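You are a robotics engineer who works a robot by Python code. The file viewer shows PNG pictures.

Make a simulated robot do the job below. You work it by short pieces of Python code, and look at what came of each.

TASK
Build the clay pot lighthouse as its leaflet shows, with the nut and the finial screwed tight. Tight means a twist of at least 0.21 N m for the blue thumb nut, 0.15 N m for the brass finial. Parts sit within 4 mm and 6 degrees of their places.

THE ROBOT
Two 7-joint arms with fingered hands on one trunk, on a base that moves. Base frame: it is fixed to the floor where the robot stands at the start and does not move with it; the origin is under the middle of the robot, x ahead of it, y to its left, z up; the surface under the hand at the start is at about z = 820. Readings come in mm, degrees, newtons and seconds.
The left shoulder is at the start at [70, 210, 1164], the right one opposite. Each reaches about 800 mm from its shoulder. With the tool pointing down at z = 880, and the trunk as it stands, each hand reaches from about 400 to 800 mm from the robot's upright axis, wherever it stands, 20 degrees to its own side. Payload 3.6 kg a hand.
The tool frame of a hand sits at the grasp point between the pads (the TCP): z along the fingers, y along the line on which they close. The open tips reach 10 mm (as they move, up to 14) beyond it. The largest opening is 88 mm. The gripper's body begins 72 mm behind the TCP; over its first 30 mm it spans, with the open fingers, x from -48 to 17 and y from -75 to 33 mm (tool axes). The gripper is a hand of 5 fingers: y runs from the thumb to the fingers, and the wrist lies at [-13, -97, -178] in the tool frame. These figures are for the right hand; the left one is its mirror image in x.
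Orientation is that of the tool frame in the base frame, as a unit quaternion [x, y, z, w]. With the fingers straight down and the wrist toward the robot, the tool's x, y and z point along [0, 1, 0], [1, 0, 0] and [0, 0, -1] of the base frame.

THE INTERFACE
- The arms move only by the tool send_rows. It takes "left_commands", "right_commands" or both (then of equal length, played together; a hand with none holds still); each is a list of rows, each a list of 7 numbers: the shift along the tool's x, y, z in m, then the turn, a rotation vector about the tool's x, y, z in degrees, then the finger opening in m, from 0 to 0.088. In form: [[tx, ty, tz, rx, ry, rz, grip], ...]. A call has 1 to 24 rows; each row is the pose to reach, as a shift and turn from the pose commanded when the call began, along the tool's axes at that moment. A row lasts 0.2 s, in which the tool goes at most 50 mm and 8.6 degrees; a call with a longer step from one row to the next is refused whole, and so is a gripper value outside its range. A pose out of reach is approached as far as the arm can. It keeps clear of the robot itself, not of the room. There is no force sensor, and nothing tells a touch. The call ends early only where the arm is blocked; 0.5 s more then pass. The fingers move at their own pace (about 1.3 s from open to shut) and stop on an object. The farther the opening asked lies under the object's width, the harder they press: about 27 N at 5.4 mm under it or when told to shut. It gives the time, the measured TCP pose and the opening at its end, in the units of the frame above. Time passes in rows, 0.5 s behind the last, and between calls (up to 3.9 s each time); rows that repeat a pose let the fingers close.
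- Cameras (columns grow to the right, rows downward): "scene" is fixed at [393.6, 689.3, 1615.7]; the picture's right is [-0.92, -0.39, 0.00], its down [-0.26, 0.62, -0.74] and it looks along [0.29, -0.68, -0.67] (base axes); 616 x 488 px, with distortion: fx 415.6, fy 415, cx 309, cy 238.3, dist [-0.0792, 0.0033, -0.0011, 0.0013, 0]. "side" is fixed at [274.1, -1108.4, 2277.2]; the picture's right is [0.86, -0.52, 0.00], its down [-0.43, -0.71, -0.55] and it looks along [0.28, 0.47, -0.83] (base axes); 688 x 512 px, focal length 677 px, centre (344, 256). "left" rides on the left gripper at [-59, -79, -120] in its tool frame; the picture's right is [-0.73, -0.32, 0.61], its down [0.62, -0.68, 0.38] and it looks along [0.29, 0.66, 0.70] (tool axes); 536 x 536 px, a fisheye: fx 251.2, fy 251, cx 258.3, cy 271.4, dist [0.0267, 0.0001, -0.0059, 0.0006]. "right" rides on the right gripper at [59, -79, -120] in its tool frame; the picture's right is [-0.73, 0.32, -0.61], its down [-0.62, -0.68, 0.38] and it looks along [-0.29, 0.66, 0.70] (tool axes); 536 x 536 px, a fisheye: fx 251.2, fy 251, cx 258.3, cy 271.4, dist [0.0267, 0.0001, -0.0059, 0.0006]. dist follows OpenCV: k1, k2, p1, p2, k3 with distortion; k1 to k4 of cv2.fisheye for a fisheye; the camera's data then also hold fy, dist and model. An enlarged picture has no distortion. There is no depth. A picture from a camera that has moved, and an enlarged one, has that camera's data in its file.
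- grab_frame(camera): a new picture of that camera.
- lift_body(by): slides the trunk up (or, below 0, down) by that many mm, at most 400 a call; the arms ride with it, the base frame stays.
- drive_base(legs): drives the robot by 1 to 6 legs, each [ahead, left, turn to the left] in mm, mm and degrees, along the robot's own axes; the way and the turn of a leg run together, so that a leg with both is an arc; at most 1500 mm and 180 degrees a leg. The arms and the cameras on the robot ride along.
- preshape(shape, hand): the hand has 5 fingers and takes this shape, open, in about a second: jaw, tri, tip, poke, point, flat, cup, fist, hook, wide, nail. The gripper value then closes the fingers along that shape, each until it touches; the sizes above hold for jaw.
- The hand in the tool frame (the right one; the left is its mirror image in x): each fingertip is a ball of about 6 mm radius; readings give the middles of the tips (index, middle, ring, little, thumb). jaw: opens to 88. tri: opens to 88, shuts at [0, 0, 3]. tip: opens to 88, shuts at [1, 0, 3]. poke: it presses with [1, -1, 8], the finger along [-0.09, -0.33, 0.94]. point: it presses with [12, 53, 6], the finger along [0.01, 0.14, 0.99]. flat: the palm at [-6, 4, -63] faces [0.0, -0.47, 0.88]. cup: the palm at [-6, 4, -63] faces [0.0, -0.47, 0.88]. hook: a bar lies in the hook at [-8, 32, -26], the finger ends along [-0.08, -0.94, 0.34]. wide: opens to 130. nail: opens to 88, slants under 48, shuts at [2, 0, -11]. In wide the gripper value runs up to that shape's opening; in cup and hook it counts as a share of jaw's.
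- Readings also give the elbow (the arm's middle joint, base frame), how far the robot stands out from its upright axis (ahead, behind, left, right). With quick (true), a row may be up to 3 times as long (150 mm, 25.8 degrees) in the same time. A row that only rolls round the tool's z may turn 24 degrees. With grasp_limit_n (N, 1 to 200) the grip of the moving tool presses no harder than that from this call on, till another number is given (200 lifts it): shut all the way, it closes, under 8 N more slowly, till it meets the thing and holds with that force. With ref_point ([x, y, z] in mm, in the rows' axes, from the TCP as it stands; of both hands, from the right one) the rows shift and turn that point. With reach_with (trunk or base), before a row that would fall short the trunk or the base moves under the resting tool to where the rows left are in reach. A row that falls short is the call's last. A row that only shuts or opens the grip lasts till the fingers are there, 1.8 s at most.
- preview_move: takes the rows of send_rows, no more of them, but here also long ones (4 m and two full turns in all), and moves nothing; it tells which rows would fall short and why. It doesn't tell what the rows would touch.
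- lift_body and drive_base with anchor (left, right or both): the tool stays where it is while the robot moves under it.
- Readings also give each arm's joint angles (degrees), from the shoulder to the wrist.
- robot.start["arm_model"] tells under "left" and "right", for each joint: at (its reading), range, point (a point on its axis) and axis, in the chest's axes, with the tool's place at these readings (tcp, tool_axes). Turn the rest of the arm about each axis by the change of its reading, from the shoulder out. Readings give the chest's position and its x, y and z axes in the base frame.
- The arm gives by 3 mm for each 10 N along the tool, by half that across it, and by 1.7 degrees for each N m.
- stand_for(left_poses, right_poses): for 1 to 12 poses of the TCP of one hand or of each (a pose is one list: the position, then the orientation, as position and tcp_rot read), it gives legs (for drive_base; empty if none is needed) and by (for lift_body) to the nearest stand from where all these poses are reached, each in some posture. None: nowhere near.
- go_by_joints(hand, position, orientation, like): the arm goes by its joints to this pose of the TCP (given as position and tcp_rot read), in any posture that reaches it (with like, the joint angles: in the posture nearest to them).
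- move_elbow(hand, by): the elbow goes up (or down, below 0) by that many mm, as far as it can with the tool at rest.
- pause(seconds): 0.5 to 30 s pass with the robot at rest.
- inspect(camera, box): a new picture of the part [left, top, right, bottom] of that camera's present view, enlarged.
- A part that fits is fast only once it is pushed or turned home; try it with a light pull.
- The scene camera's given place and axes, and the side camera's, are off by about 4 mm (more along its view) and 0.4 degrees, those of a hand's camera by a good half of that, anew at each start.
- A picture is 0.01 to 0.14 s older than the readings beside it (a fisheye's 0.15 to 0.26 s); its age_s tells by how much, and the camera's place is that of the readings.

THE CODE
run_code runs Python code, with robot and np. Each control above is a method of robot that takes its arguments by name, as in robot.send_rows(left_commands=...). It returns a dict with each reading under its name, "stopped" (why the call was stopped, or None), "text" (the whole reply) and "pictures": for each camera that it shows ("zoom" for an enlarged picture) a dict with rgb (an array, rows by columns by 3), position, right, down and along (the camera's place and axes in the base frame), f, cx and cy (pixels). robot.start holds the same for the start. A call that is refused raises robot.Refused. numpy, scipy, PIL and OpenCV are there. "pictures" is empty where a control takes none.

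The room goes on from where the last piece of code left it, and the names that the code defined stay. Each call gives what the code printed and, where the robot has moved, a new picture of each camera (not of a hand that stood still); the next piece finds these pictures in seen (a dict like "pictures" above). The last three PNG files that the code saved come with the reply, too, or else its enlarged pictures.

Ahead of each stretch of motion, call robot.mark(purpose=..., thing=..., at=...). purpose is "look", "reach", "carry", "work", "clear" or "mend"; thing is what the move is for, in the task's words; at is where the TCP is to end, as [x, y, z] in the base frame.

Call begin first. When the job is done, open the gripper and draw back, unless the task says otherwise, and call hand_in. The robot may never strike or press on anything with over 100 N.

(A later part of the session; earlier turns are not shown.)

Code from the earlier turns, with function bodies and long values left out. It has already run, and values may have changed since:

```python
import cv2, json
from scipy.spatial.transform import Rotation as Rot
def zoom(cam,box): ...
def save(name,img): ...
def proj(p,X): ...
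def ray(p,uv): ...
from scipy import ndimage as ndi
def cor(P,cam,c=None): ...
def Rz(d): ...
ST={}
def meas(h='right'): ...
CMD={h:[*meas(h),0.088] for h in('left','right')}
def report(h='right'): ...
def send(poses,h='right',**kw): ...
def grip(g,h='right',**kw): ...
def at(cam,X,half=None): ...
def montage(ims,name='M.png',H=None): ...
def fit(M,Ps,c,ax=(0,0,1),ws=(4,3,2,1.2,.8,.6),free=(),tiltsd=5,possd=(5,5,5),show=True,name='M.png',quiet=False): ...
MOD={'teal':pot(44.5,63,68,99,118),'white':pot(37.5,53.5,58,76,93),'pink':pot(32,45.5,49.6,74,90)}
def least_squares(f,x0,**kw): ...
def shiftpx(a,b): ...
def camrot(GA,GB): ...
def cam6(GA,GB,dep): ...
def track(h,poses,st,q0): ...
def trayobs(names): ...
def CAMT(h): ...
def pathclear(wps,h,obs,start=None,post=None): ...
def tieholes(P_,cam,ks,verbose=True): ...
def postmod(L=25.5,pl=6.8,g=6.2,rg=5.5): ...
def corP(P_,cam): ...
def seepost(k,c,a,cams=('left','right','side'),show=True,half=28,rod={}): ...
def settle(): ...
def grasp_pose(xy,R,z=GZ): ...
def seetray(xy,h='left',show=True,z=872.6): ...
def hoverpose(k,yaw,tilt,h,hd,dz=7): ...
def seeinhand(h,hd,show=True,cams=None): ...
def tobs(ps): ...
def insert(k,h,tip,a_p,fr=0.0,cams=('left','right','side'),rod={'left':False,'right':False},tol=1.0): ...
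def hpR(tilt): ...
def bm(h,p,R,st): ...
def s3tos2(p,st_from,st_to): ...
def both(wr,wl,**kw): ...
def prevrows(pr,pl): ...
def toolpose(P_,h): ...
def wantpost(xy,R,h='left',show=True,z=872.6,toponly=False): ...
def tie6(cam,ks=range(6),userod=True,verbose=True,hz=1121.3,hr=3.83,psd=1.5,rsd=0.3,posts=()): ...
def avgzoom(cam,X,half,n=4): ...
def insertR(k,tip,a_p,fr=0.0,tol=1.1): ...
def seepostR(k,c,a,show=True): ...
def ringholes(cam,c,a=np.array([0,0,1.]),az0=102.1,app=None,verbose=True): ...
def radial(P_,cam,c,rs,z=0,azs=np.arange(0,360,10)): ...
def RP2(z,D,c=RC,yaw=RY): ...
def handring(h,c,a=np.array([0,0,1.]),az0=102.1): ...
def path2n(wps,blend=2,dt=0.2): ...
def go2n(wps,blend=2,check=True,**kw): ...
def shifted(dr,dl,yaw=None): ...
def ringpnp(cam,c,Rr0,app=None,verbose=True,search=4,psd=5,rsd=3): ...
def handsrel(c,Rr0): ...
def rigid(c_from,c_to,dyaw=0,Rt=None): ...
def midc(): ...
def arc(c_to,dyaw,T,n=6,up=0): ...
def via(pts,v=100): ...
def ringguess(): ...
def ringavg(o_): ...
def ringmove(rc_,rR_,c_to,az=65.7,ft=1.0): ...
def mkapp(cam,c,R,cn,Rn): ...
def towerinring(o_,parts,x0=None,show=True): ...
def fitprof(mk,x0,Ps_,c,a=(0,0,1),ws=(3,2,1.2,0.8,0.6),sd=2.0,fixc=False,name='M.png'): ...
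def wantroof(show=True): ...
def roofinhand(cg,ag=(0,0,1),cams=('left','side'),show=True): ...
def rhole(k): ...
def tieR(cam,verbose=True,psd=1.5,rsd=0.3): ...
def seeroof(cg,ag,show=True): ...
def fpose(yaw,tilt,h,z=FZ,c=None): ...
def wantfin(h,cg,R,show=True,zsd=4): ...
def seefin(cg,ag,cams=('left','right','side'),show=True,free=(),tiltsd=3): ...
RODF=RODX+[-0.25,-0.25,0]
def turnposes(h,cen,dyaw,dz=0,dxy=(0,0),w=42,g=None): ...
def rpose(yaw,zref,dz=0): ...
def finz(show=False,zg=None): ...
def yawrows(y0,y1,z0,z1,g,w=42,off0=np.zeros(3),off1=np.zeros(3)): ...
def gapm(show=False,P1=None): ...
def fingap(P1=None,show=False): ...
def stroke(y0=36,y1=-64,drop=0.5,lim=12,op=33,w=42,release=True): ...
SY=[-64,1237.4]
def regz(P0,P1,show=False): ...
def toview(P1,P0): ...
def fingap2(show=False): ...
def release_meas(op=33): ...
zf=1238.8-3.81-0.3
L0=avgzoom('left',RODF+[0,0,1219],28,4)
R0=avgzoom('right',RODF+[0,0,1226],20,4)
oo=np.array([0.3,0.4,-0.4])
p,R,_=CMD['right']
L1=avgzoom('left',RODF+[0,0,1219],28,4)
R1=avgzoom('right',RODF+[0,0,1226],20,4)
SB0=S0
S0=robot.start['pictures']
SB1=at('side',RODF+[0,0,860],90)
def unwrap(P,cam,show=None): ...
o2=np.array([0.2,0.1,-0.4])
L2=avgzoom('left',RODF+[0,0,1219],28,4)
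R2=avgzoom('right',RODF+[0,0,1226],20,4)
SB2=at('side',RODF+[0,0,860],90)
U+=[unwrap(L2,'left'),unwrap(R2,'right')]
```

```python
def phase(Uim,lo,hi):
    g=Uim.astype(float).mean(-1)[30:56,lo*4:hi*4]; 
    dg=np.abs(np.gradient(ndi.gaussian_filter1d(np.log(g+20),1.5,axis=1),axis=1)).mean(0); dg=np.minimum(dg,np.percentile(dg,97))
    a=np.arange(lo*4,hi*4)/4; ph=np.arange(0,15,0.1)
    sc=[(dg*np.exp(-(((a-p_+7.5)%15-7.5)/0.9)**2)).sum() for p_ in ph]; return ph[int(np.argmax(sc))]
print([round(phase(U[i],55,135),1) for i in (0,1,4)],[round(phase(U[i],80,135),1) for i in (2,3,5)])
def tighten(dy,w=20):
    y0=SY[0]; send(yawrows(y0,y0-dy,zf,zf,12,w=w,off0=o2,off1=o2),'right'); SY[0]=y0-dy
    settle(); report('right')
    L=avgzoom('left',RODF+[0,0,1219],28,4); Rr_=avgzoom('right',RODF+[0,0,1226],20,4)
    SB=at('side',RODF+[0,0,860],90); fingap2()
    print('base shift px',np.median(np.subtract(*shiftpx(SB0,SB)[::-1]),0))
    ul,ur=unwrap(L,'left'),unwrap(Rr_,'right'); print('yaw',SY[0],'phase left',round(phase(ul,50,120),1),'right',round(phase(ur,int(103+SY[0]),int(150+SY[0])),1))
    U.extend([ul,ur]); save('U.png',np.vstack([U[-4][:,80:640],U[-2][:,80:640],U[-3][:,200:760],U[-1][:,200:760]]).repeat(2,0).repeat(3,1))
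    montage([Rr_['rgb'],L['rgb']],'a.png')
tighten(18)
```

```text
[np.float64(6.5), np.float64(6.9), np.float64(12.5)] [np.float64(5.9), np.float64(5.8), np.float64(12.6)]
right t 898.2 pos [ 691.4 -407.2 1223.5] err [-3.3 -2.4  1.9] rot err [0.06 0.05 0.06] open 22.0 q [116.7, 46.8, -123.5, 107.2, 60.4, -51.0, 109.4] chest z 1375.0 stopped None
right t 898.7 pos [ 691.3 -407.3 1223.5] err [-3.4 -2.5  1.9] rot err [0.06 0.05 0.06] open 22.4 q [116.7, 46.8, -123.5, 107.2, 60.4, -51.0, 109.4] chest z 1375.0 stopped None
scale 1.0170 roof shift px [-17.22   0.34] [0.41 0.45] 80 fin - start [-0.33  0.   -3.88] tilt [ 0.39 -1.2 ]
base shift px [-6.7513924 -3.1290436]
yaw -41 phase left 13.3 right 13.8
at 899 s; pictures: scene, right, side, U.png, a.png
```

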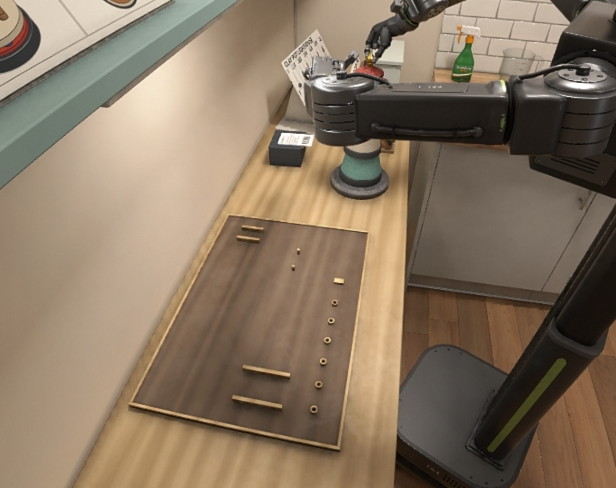

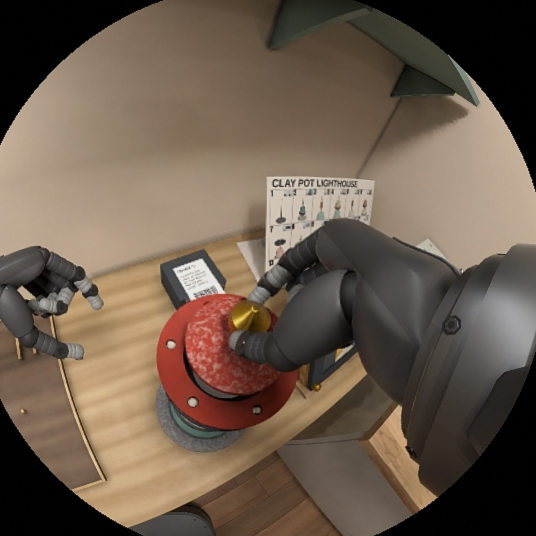

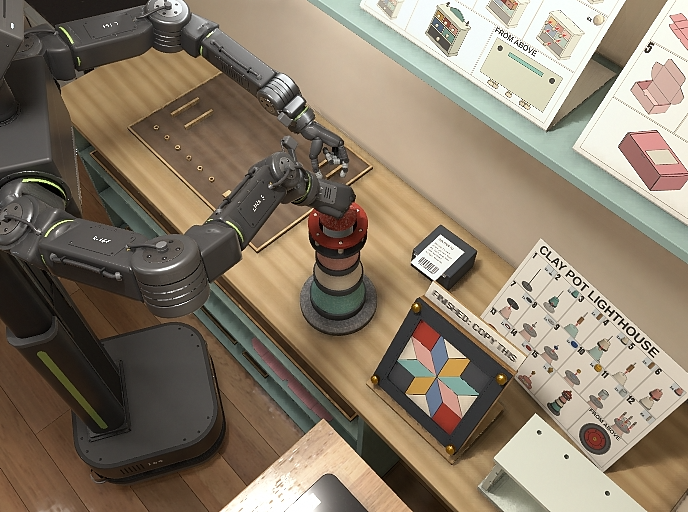

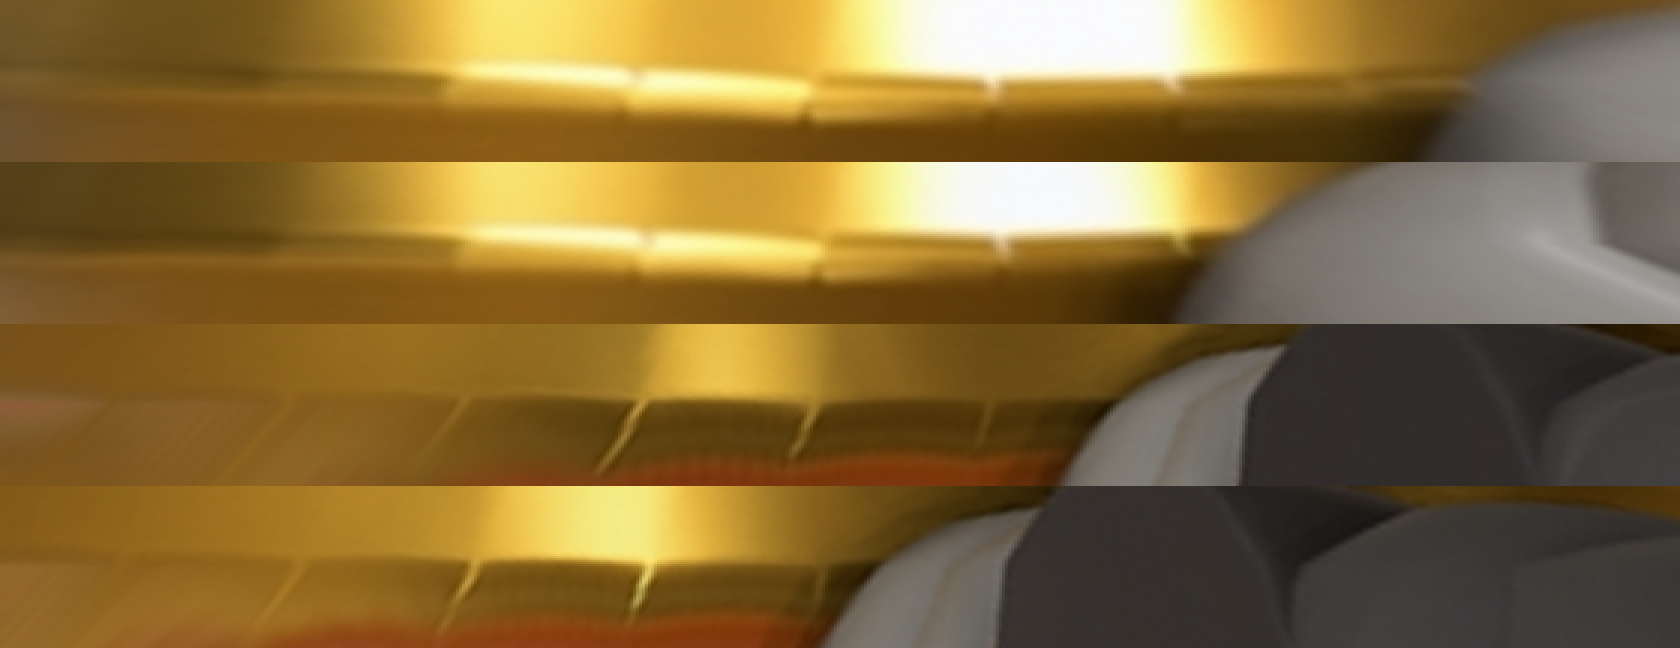

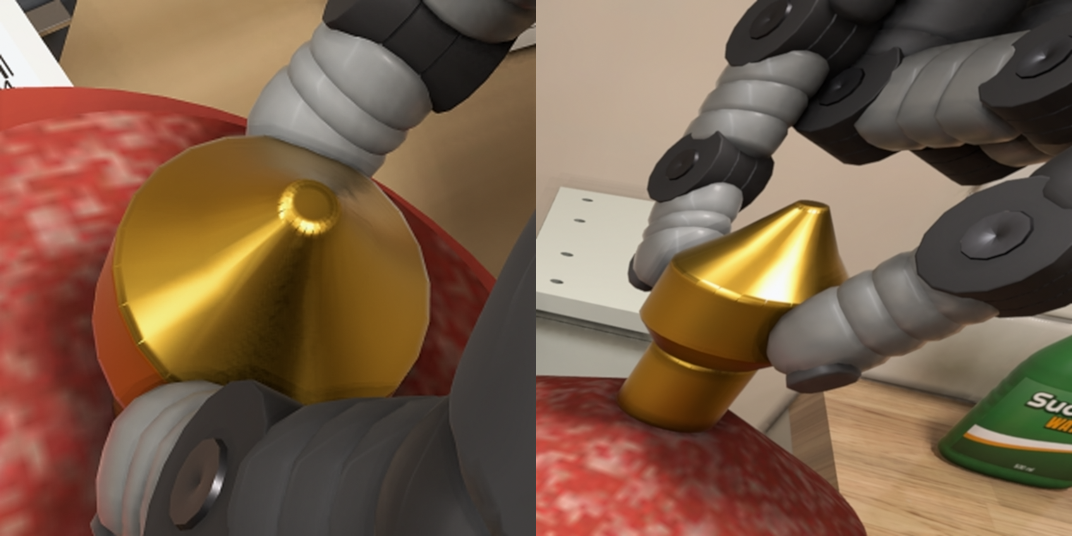

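```python
BOX=[[262,160,352,240],[150,230,235,305],[330,10,450,120],[200,450,290,530],[20,380,130,500]]
SBa=avgzoom('side',RODF+[0,0,860],90,3)
Lh=avgzoom('left',RODF+[0,0,1219],28,4)
def avgbox(b,n=3):
    Ps_=[zoom('right',b) for i in range(n)]; Q=dict(Ps_[0]); Q['rgb']=np.mean([p['rgb'].astype(np.float32) for p in Ps_],0).round().astype(np.uint8); return Q
GA=[avgbox(b) for b in BOX]
robot.mark(purpose='clear',thing='brass finial',at=[float(v) for v in CMD['right'][0]])
grip(35,'right')
GB=[dict(a,rgb=avgbox(b)['rgb']) for a,b in zip(GA,BOX)]
print(camrot(GA,GB))
def plane(z): return lambda o,v: min((z-o[2])/v[2],3000) if v[2]<-0.05 else 1000
print(cam6(GA,GB,[plane(960),plane(860),600,plane(0),plane(825)]))
SBb=avgzoom('side',RODF+[0,0,860],90,3)
def basemove(A_,B_):
    p1,p2=shiftpx(A_,B_); X=[]
    for u,v in zip(p1,p2):
        o,a=ray(cor(A_,'side'),u); o,b=ray(cor(A_,'side'),v); xa=o+a*(838-o[2])/a[2]; xb=o+b*(838-o[2])/b[2]
        if u[1]>380 and 55<np.hypot(*(xa-RODF)[:2])<72: X.append((xa[:2]-RODF[:2],xb[:2]-RODF[:2]))
    X=np.array(X); s=least_squares(lambda x:(X[:,0]@Rz(x[2])[:2,:2].T+x[:2]-X[:,1]).ravel(),np.zeros(3),loss='cauchy',f_scale=0.1); return s.x.round(2),len(X)
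try: print('base move hold',basemove(SB0,SBa),'release',basemove(SB0,SBb))
except Exception as e: print(e)
Lr=avgzoom('left',RODF+[0,0,1219],28,4); fingap2()
print('phase',phase(unwrap(Lh,'left'),50,120),phase(unwrap(Lr,'left'),50,120))
montage([g['rgb'] for g in GA],'G.png'); montage([SB0['rgb'],SBa['rgb'],SBb['rgb']],'a.png')
```

```text
right t 900.3 pos [ 691.8 -408.  1223.9] err [-2.9 -3.2  2.3] rot err [-0.14 -0.04  0.02] open 35.5 q [116.8, 46.9, -123.5, 107.3, 60.4, -51.1, 109.4] chest z 1375.9 stopped None
80 [-3.24  0.75] f 1333
80 [-3.24  2.06] f 1454
31 [-1.51  0.29] f 296
32 [-0.24  0.89] f 680
13 [-1.68  2.14] f 327
(array([-0.05657141, -0.06004973, -0.11303879]), np.float64(0.008410105624802877))
(array([-0.022, -0.013, -0.104]), array([ 0.46, -0.73,  0.42]), np.float64(0.0036))
base move hold (array([ 0.7 , -0.16, -0.72]), 7) release (array([ 0.11, -0.22, -0.24]), 7)
scale 1.0347 roof shift px [-18.56   2.19] [0.42 0.41] 80 fin - start [-0.3   0.   -3.78] tilt [ 0.19 -1.88]
phase 13.3 13.9
at 900 s; pictures: scene, right, side, G.png, a.png
```

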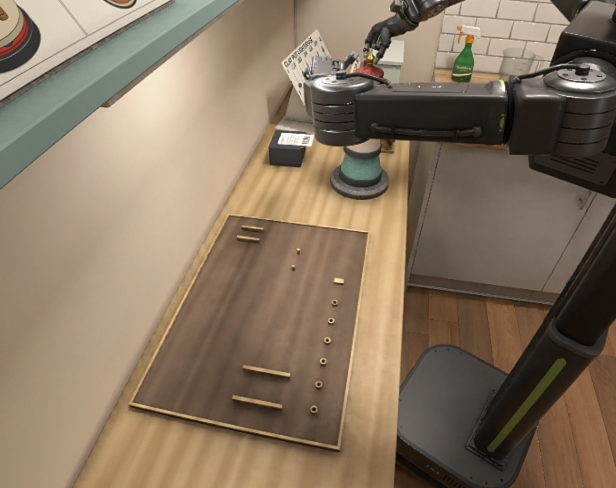

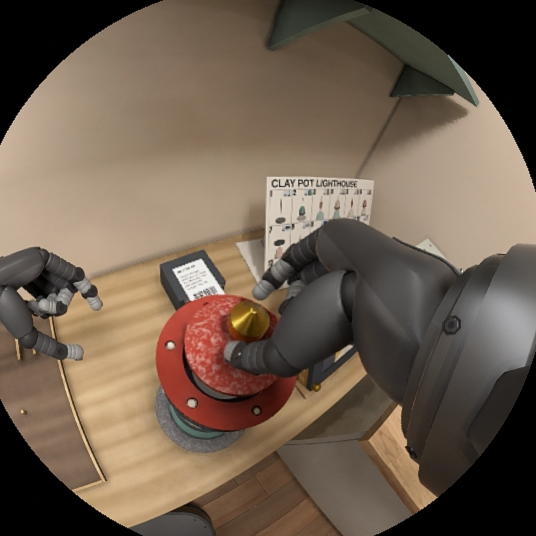

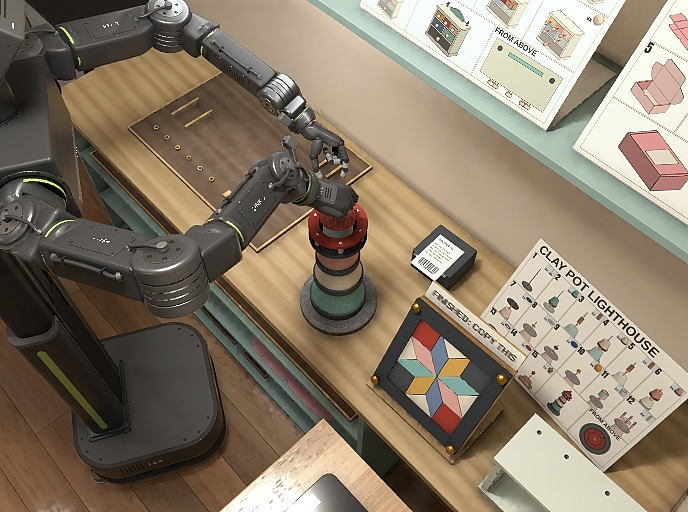

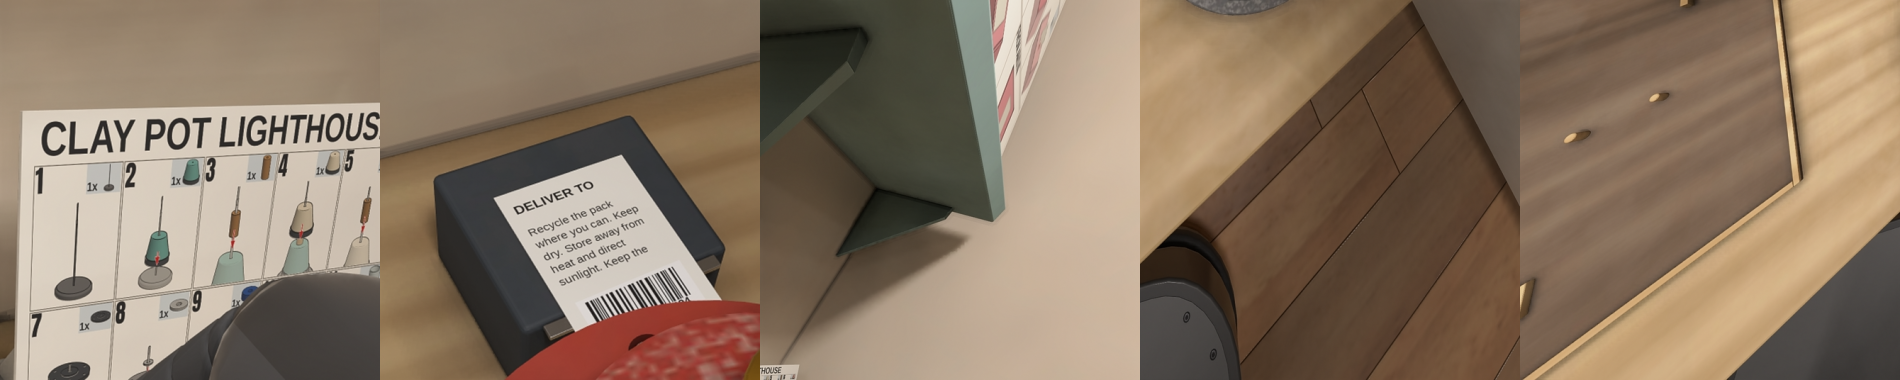

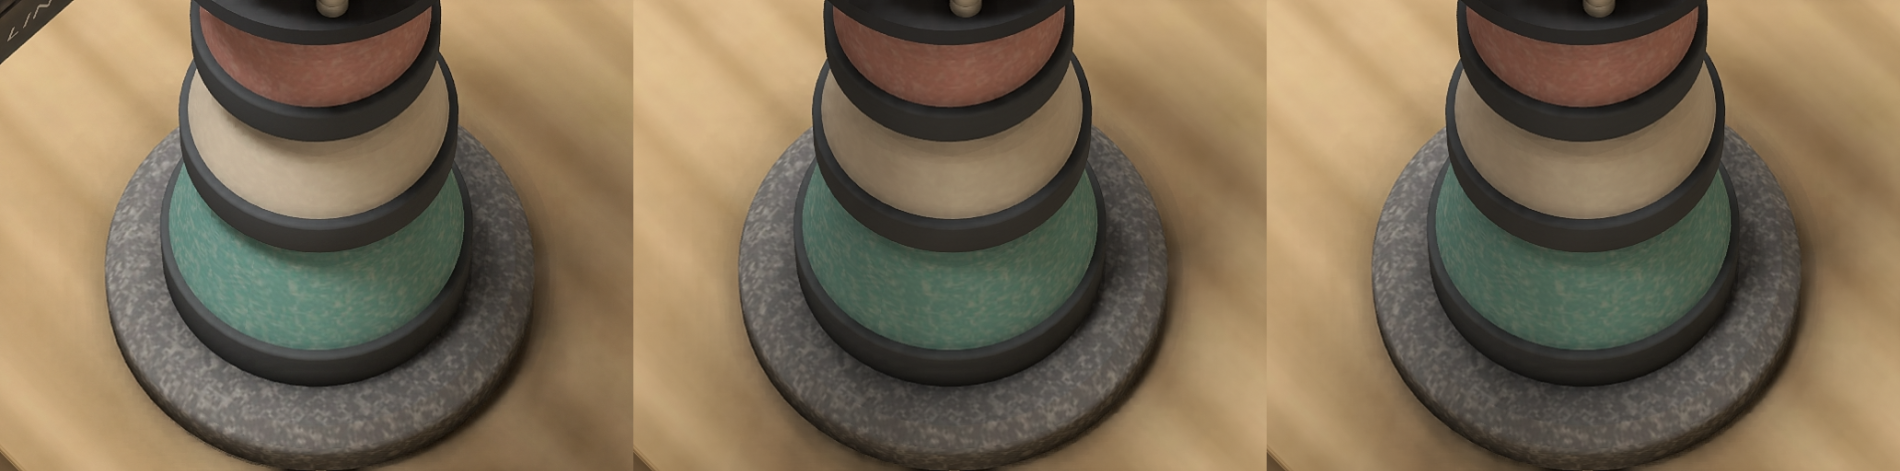

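```python
def basemove(A_,B_):
    def hp(P):
        l=np.log(cv2.GaussianBlur(cv2.cvtColor(P['rgb'],cv2.COLOR_RGB2GRAY).astype(np.float32),(0,0),1.0)+10); return np.clip((l-cv2.GaussianBlur(l,(0,0),5))*600+128,0,255).astype(np.uint8)
    a,b=hp(A_),hp(B_); m=np.zeros(a.shape,np.uint8); Q=cor(A_,'side')
    ctr=np.array([364,296]); yy,xx=np.mgrid[:a.shape[0],:a.shape[1]]
    g=A_['rgb'].astype(int); grey=(np.abs(g[...,0]-g[...,2])<28)&(g.sum(-1)>230)&(np.abs(g[...,1]-g[...,0])<14)
    m=cv2.erode(cv2.morphologyEx(grey.astype(np.uint8),cv2.MORPH_CLOSE,np.ones((7,7))),np.ones((17,17))); m[:170]=0
    pts=cv2.goodFeaturesToTrack(a,120,0.03,7,mask=m,blockSize=7)
    p2,s_,e_=cv2.calcOpticalFlowPyrLK(a,b,pts,None,winSize=(17,17),maxLevel=2); ok=s_[:,0]==1; X=[]
    for u,v in zip(pts[ok,0],p2[ok,0]):
        o,r1=ray(Q,u); o,r2=ray(Q,v); X.append(((o+r1*(838-o[2])/r1[2])[:2]-RODF[:2],(o+r2*(838-o[2])/r2[2])[:2]-RODF[:2]))
    X=np.array(X); s=least_squares(lambda x:(X[:,0]@Rz(x[2])[:2,:2].T+x[:2]-X[:,1]).ravel(),np.zeros(3),loss='cauchy',f_scale=0.1); return s.x.round(2),len(X),round(float(np.median(np.abs(s.fun))),3)
print(basemove(SB0,SB2),basemove(SB0,SBa),basemove(SB0,SBb))
print(ST.keys())
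```

```text
(array([ 0.01, -0.  , -0.  ]), 120, 0.017) (array([ 0.02, -0.  , -0.  ]), 120, 0.015) (array([ 0.02, -0.  , -0.  ]), 120, 0.015)
dict_keys(['stopped', 'time_s', 'left_position', 'left_tcp_rot', 'left_opening', 'left_shape', 'left_fingertips', 'left_joint angles', 'left_elbow', 'right_position', 'right_tcp_rot', 'right_opening', 'right_shape', 'right_fingertips', 'right_joint angles', 'right_elbow', 'trunk travel left (down, up)', 'robot x, y, heading', 'stands out', 'chest position', 'chest axes', 'arm_model', "left joints allow a turn about the tool's z of", "right joints allow a turn about the tool's z of"])
at 900 s; pictures: none, as the robot has not moved
```

```python
robot.mark(purpose='work',thing='brass finial',at=[float(v) for v in rpose(-26,zf)[0]])
oo=np.array([0.45,0.6,-0.6])
send(yawrows(SY[0],8,zf,zf,33,off0=o2,off1=oo),'right'); SY[0]=8
p,R,_=CMD['right']
o2=np.array([0.1,0.7,-0.4])
send([(p,R,0.012)]+yawrows(8,-26,zf,zf,12,w=25,off0=oo,off1=o2),'right',grasp_limit_n=18); SY[0]=-26
settle(); report('right')
def look():
    L=avgzoom('left',RODF+[0,0,1219],28,4); Rr_=avgzoom('right',RODF+[0,0,1226],20,4)
    SB=at('side',RODF+[0,0,860],90); fingap2()
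    print('base',basemove(SB0,SB))
    ul,ur=unwrap(L,'left'),unwrap(Rr_,'right'); print('yaw',SY[0],'phase left',round(phase(ul,50,120),1),'right',round(phase(ur,int(103+SY[0]),int(150+SY[0])),1))
    U.extend([ul,ur]); save('U.png',np.vstack([U[-4][:,80:640],U[-2][:,80:640],U[-3][:,200:760],U[-1][:,200:760]]).repeat(2,0).repeat(3,1))
    montage([Rr_['rgb'],L['rgb']],'a.png'); look.R=Rr_; look.L=L
look()
```

```text
right t 902.2 pos [ 693.3 -406.6 1223.1] err [-2.8 -2.6  1.7] rot err [-0.13  0.17 -0.26] open 31.6 q [104.4, 50.4, -109.3, 86.4, 116.6, -41.9, 11.1] chest z 1371.9 stopped None
right t 905.2 pos [ 691.3 -405.  1223.8] err [-3.6 -0.8  2.2] rot err [-0.05 -0.4   0.02] open 17.6 q [117.1, 49.6, -124.5, 104.0, 70.5, -39.1, 86.6] chest z 1373.2 stopped None
right t 905.7 pos [ 691.2 -405.4 1223.7] err [-3.7 -1.2  2.1] rot err [-0.05 -0.4   0.02] open 17.6 q [117.1, 49.6, -124.5, 104.0, 70.5, -39.0, 86.5] chest z 1373.2 stopped None
scale 1.0258 roof shift px [-19.88   1.98] [0.57 0.6 ] 80 fin - start [-0.39 -0.   -3.79] tilt [ 0.15 -1.86]
base (array([ 0.03, -0.02, -0.01]), 120, 0.014)
yaw -26 phase left 6.3 right 6.6
at 906 s; pictures: scene, right, side, U.png, a.png
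```

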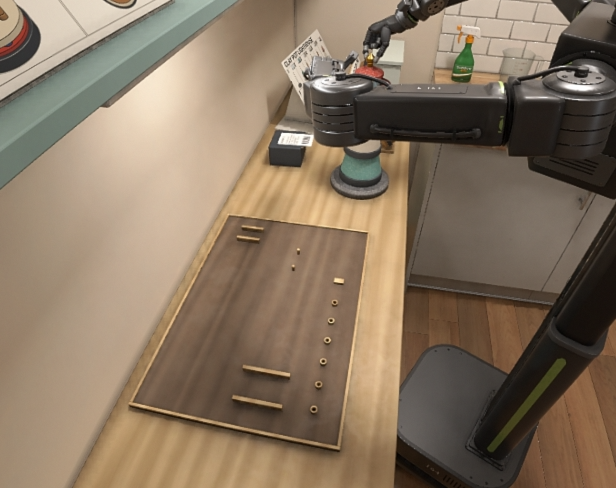

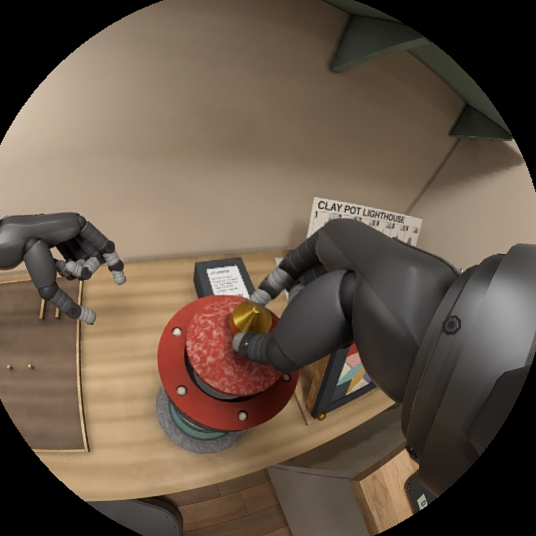

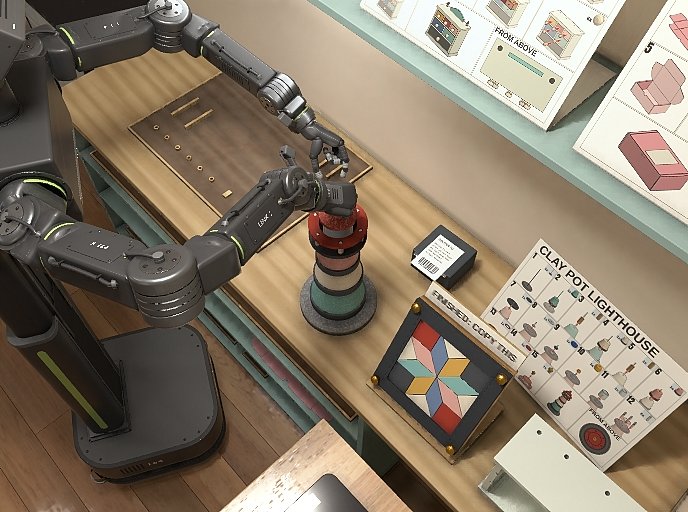

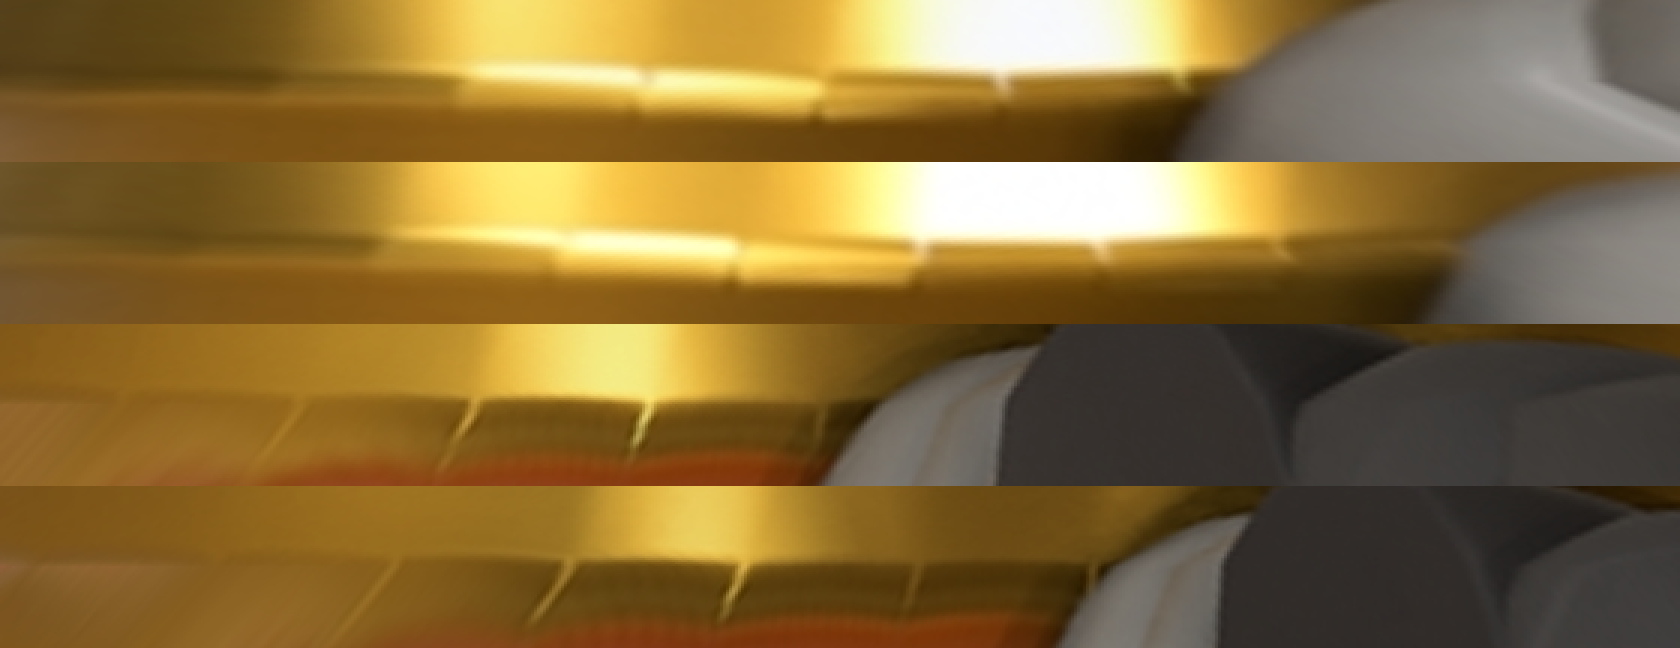

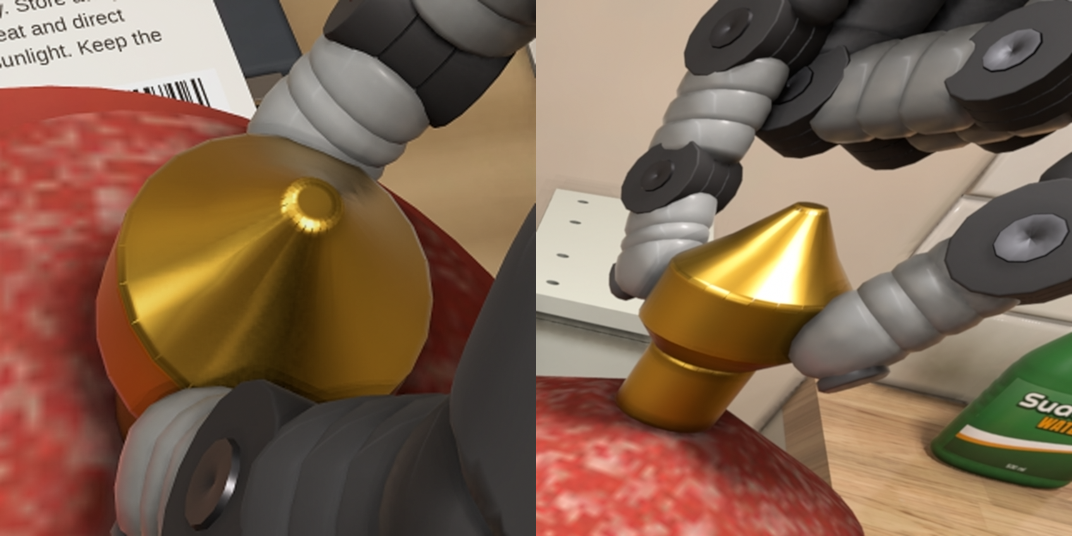

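```python
def tipsloc():
    p,R=meas('right'); T=(np.array(ST['right_fingertips'])-p)@R; print('index',T[0].round(1),'thumb',T[4].round(1))
tipsloc()
send(yawrows(SY[0],SY[0]-10,zf,zf,12,w=20,off0=o2,off1=o2),'right'); SY[0]-=10
settle(); report('right'); tipsloc(); look()
```

```text
index [-428.3 -813.6 1140.1] thumb [-455.7 -801.3 1127.9]
right t 906.9 pos [ 690.7 -406.4 1223.9] err [-4.  -2.2  2.3] rot err [-0.07 -0.02  0.11] open 17.8 q [116.8, 48.1, -123.4, 106.4, 63.0, -47.1, 102.2] chest z 1373.3 stopped None
right t 907.4 pos [ 690.8 -406.4 1223.9] err [-3.9 -2.2  2.3] rot err [-0.07 -0.02  0.11] open 17.8 q [116.8, 48.1, -123.4, 106.4, 63.0, -47.1, 102.1] chest z 1373.3 stopped None
index [-553.5 -808.  1088.7] thumb [-577.9 -790.  1079.3]
scale 1.0347 roof shift px [-19.44   2.63] [0.7  0.64] 80 fin - start [-0.38  0.   -3.8 ] tilt [ 0.23 -1.66]
base (array([ 0.02, -0.01, -0.01]), 120, 0.016)
yaw -36 phase left 14.8 right 0.5
at 907 s; pictures: scene, right, side, U.png, a.png
```

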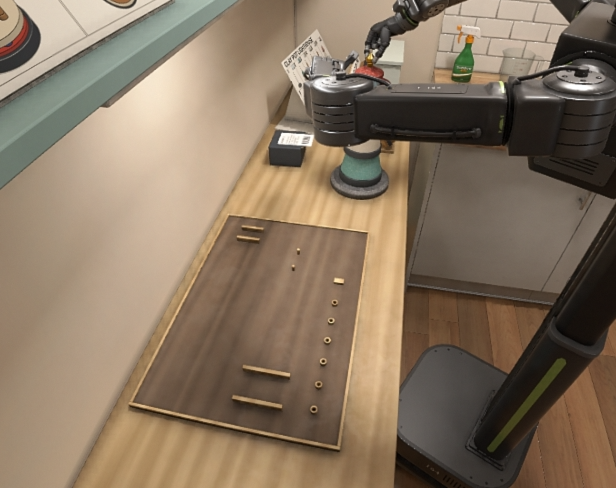

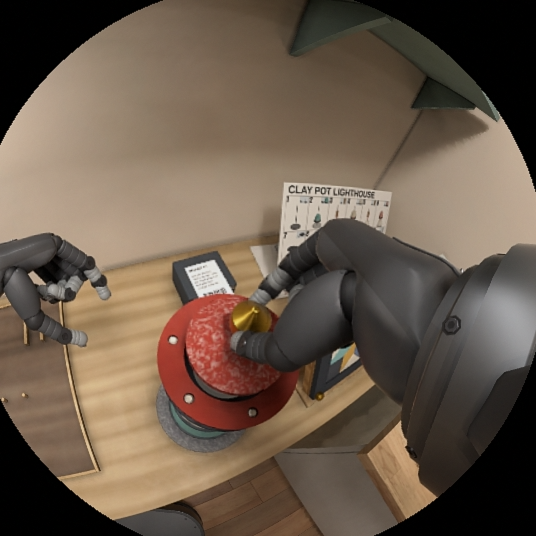

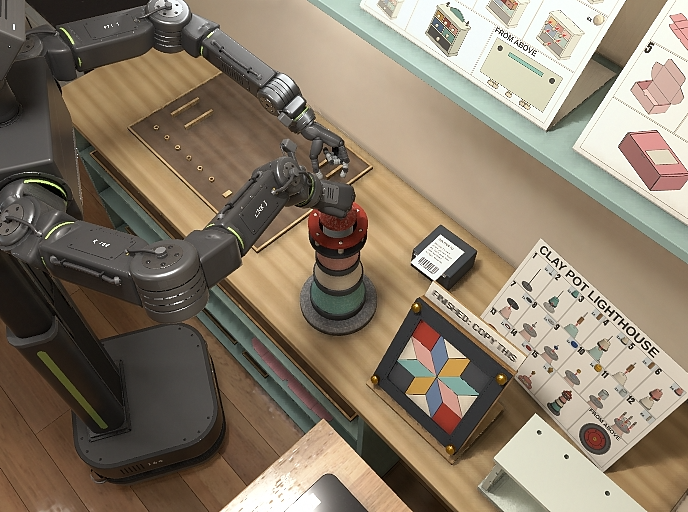

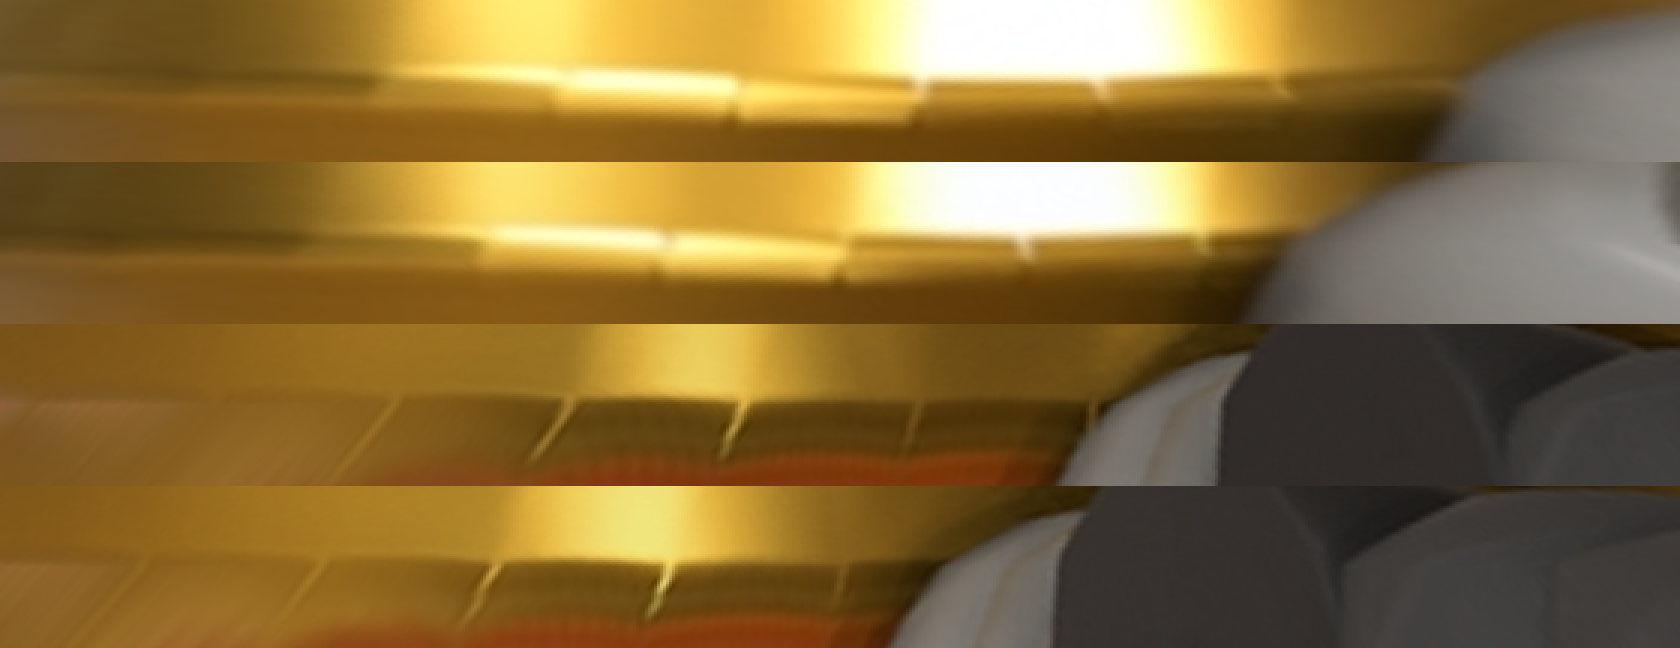

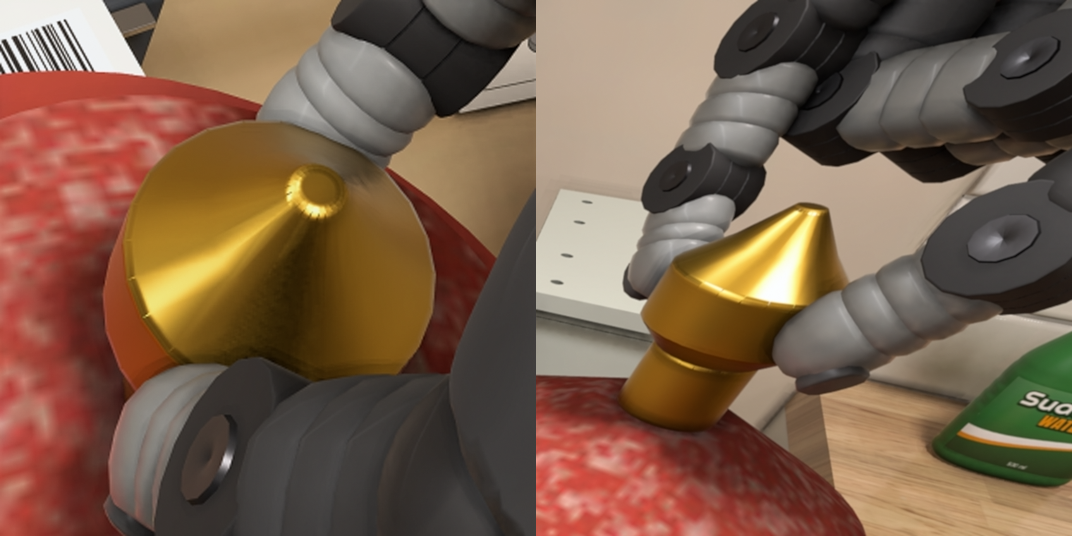

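```python
def tipsloc():
    T=np.array(ST['right_fingertips']); print('index',T[0].round(1),'thumb',T[4].round(1))
tipsloc()
o3=np.array([-0.1,0.7,-0.4])
send(yawrows(SY[0],SY[0]-12,zf,zf,12,w=20,off0=o2,off1=o3),'right'); SY[0]-=12; o2=o3
settle(); report('right'); tipsloc(); look()
```

```text
index [-0.3 14.9  3.5] thumb [ -1.1 -16.8   2.2]
right t 908.5 pos [ 690.6 -406.3 1224.1] err [-3.6 -2.1  2.5] rot err [ 0.02 -0.13  0.41] open 17.4 q [116.1, 45.4, -122.0, 108.2, 58.5, -57.4, 117.0] chest z 1373.3 stopped None
right t 909.0 pos [ 690.5 -406.4 1224. ] err [-3.7 -2.2  2.4] rot err [-0.12 -0.07  0.4 ] open 17.9 q [116.1, 45.3, -122.0, 108.1, 58.5, -57.4, 117.0] chest z 1373.3 stopped None
index [ 1.3 15.3  2.6] thumb [ -1.1 -16.8   2.2]
scale 1.0258 roof shift px [-19.89   2.21] [0.56 0.64] 80 fin - start [-0.56  0.   -3.82] tilt [ 0.14 -1.85]
base (array([ 0.02, -0.01, -0.01]), 120, 0.016)
yaw -48 phase left 10.5 right 10.8
at 909 s; pictures: scene, right, side, U.png, a.png
```

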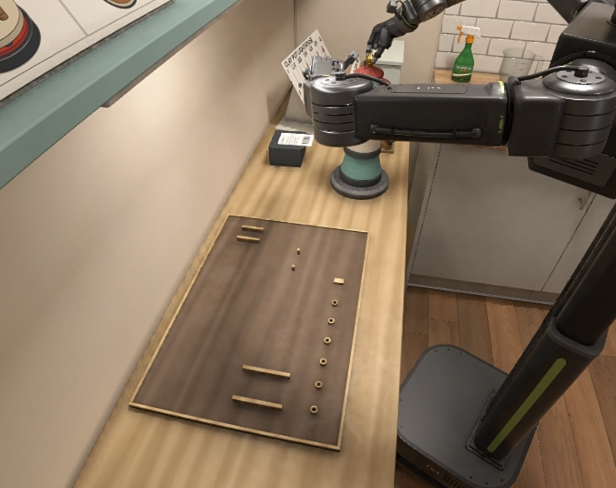

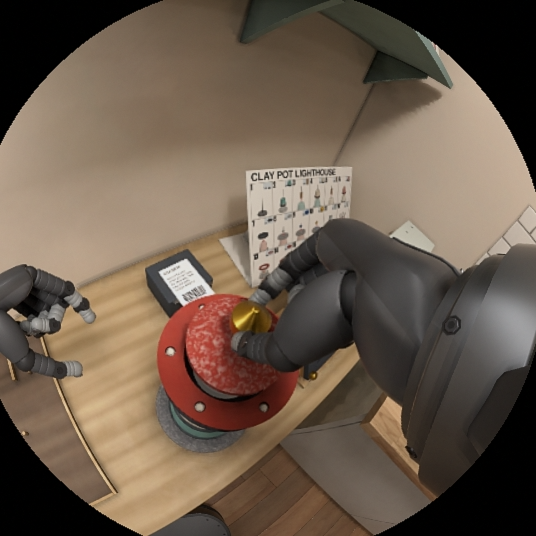

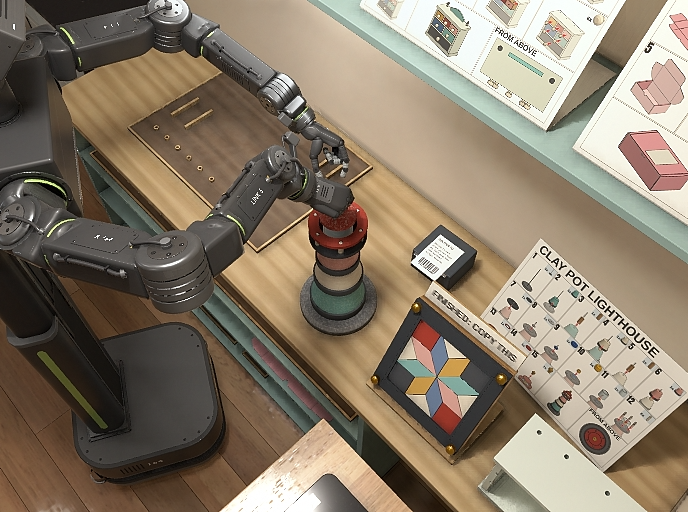

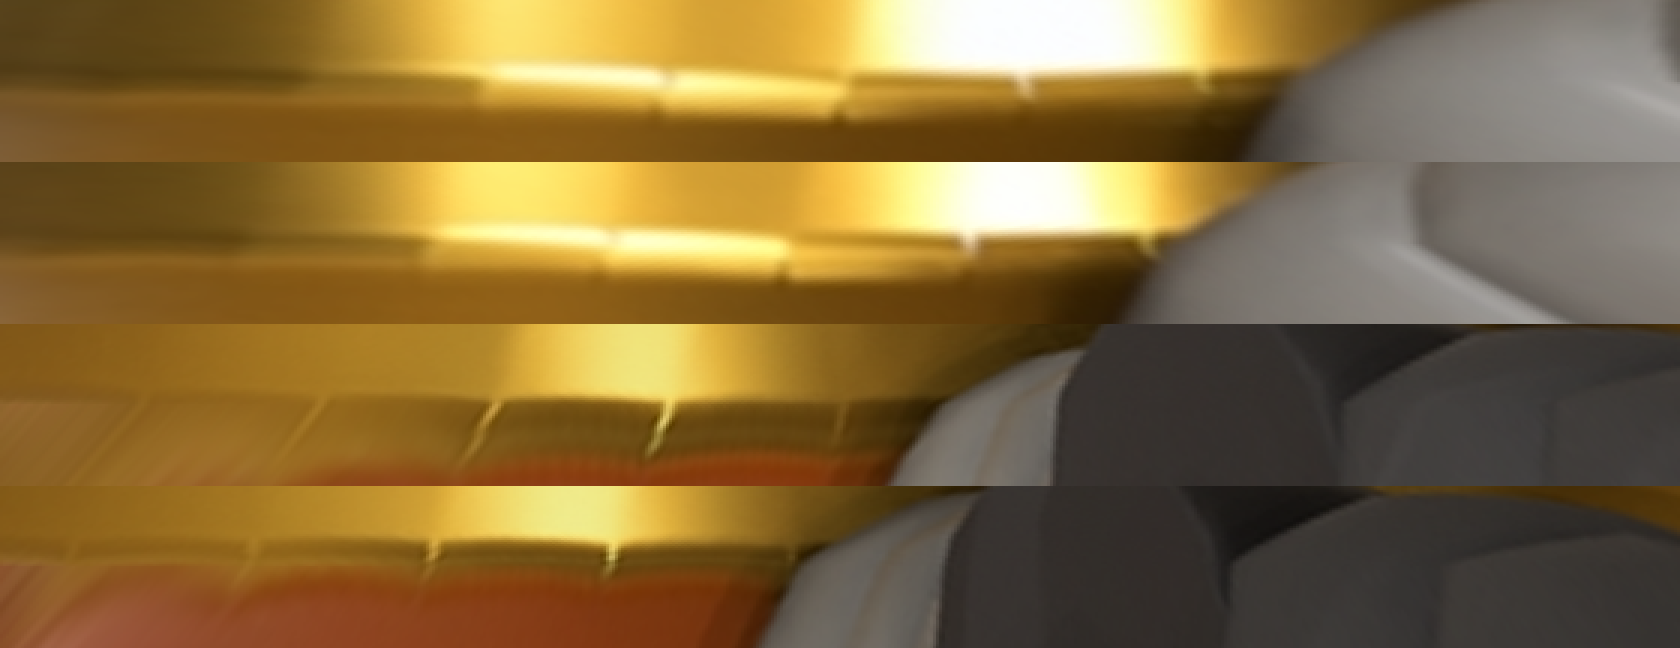

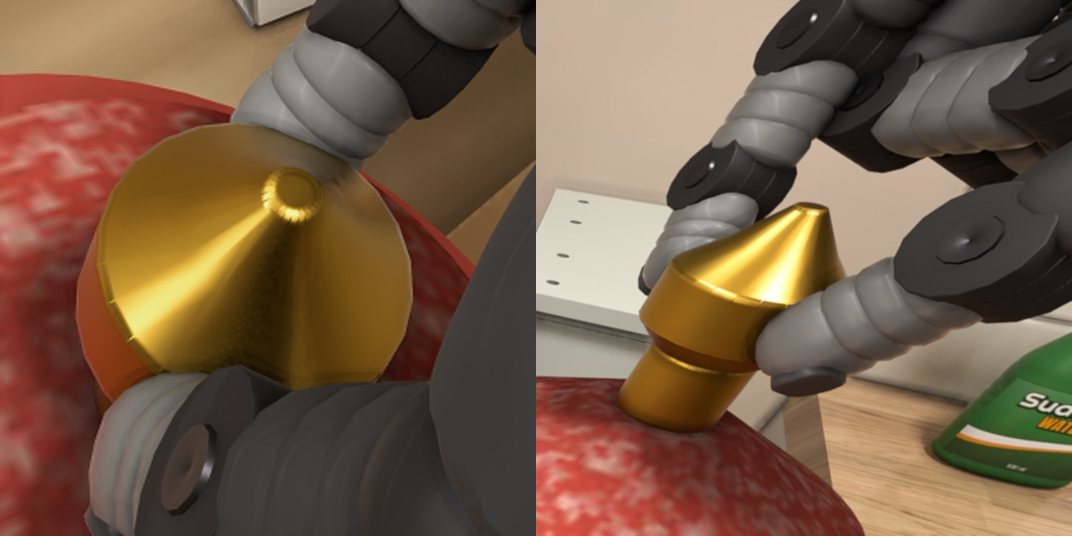

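```python
p,R,_=CMD['right']
send([(p,R,0.008)]+yawrows(SY[0],SY[0]-13,zf,zf,8,w=20,off0=o2,off1=o2),'right',grasp_limit_n=27); SY[0]-=13
settle(); report('right'); tipsloc(); look()
```

```text
right t 910.5 pos [ 690.6 -405.8 1224.1] err [-3.3 -1.8  2.5] rot err [-0.34 -0.08  0.53] open 16.6 q [116.3, 40.7, -121.9, 108.0, 58.7, -67.6, 130.5] chest z 1372.7 stopped None
right t 911.1 pos [ 690.6 -405.9 1224. ] err [-3.3 -1.9  2.4] rot err [-0.34 -0.08  0.53] open 16.6 q [116.3, 40.7, -121.9, 108.0, 58.8, -67.6, 130.5] chest z 1372.6 stopped None
index [ 1.3 15.3  2.6] thumb [ -2.  -16.4   2.6]
scale 1.0258 roof shift px [-20.8    2.31] [0.68 0.72] 80 fin - start [-0.42  0.   -3.83] tilt [ 0.38 -1.02]
base (array([ 0.02, -0.01, -0.02]), 120, 0.017)
yaw -61 phase left 0.6 right 1.1
at 911 s; pictures: scene, right, side, U.png, a.png
```

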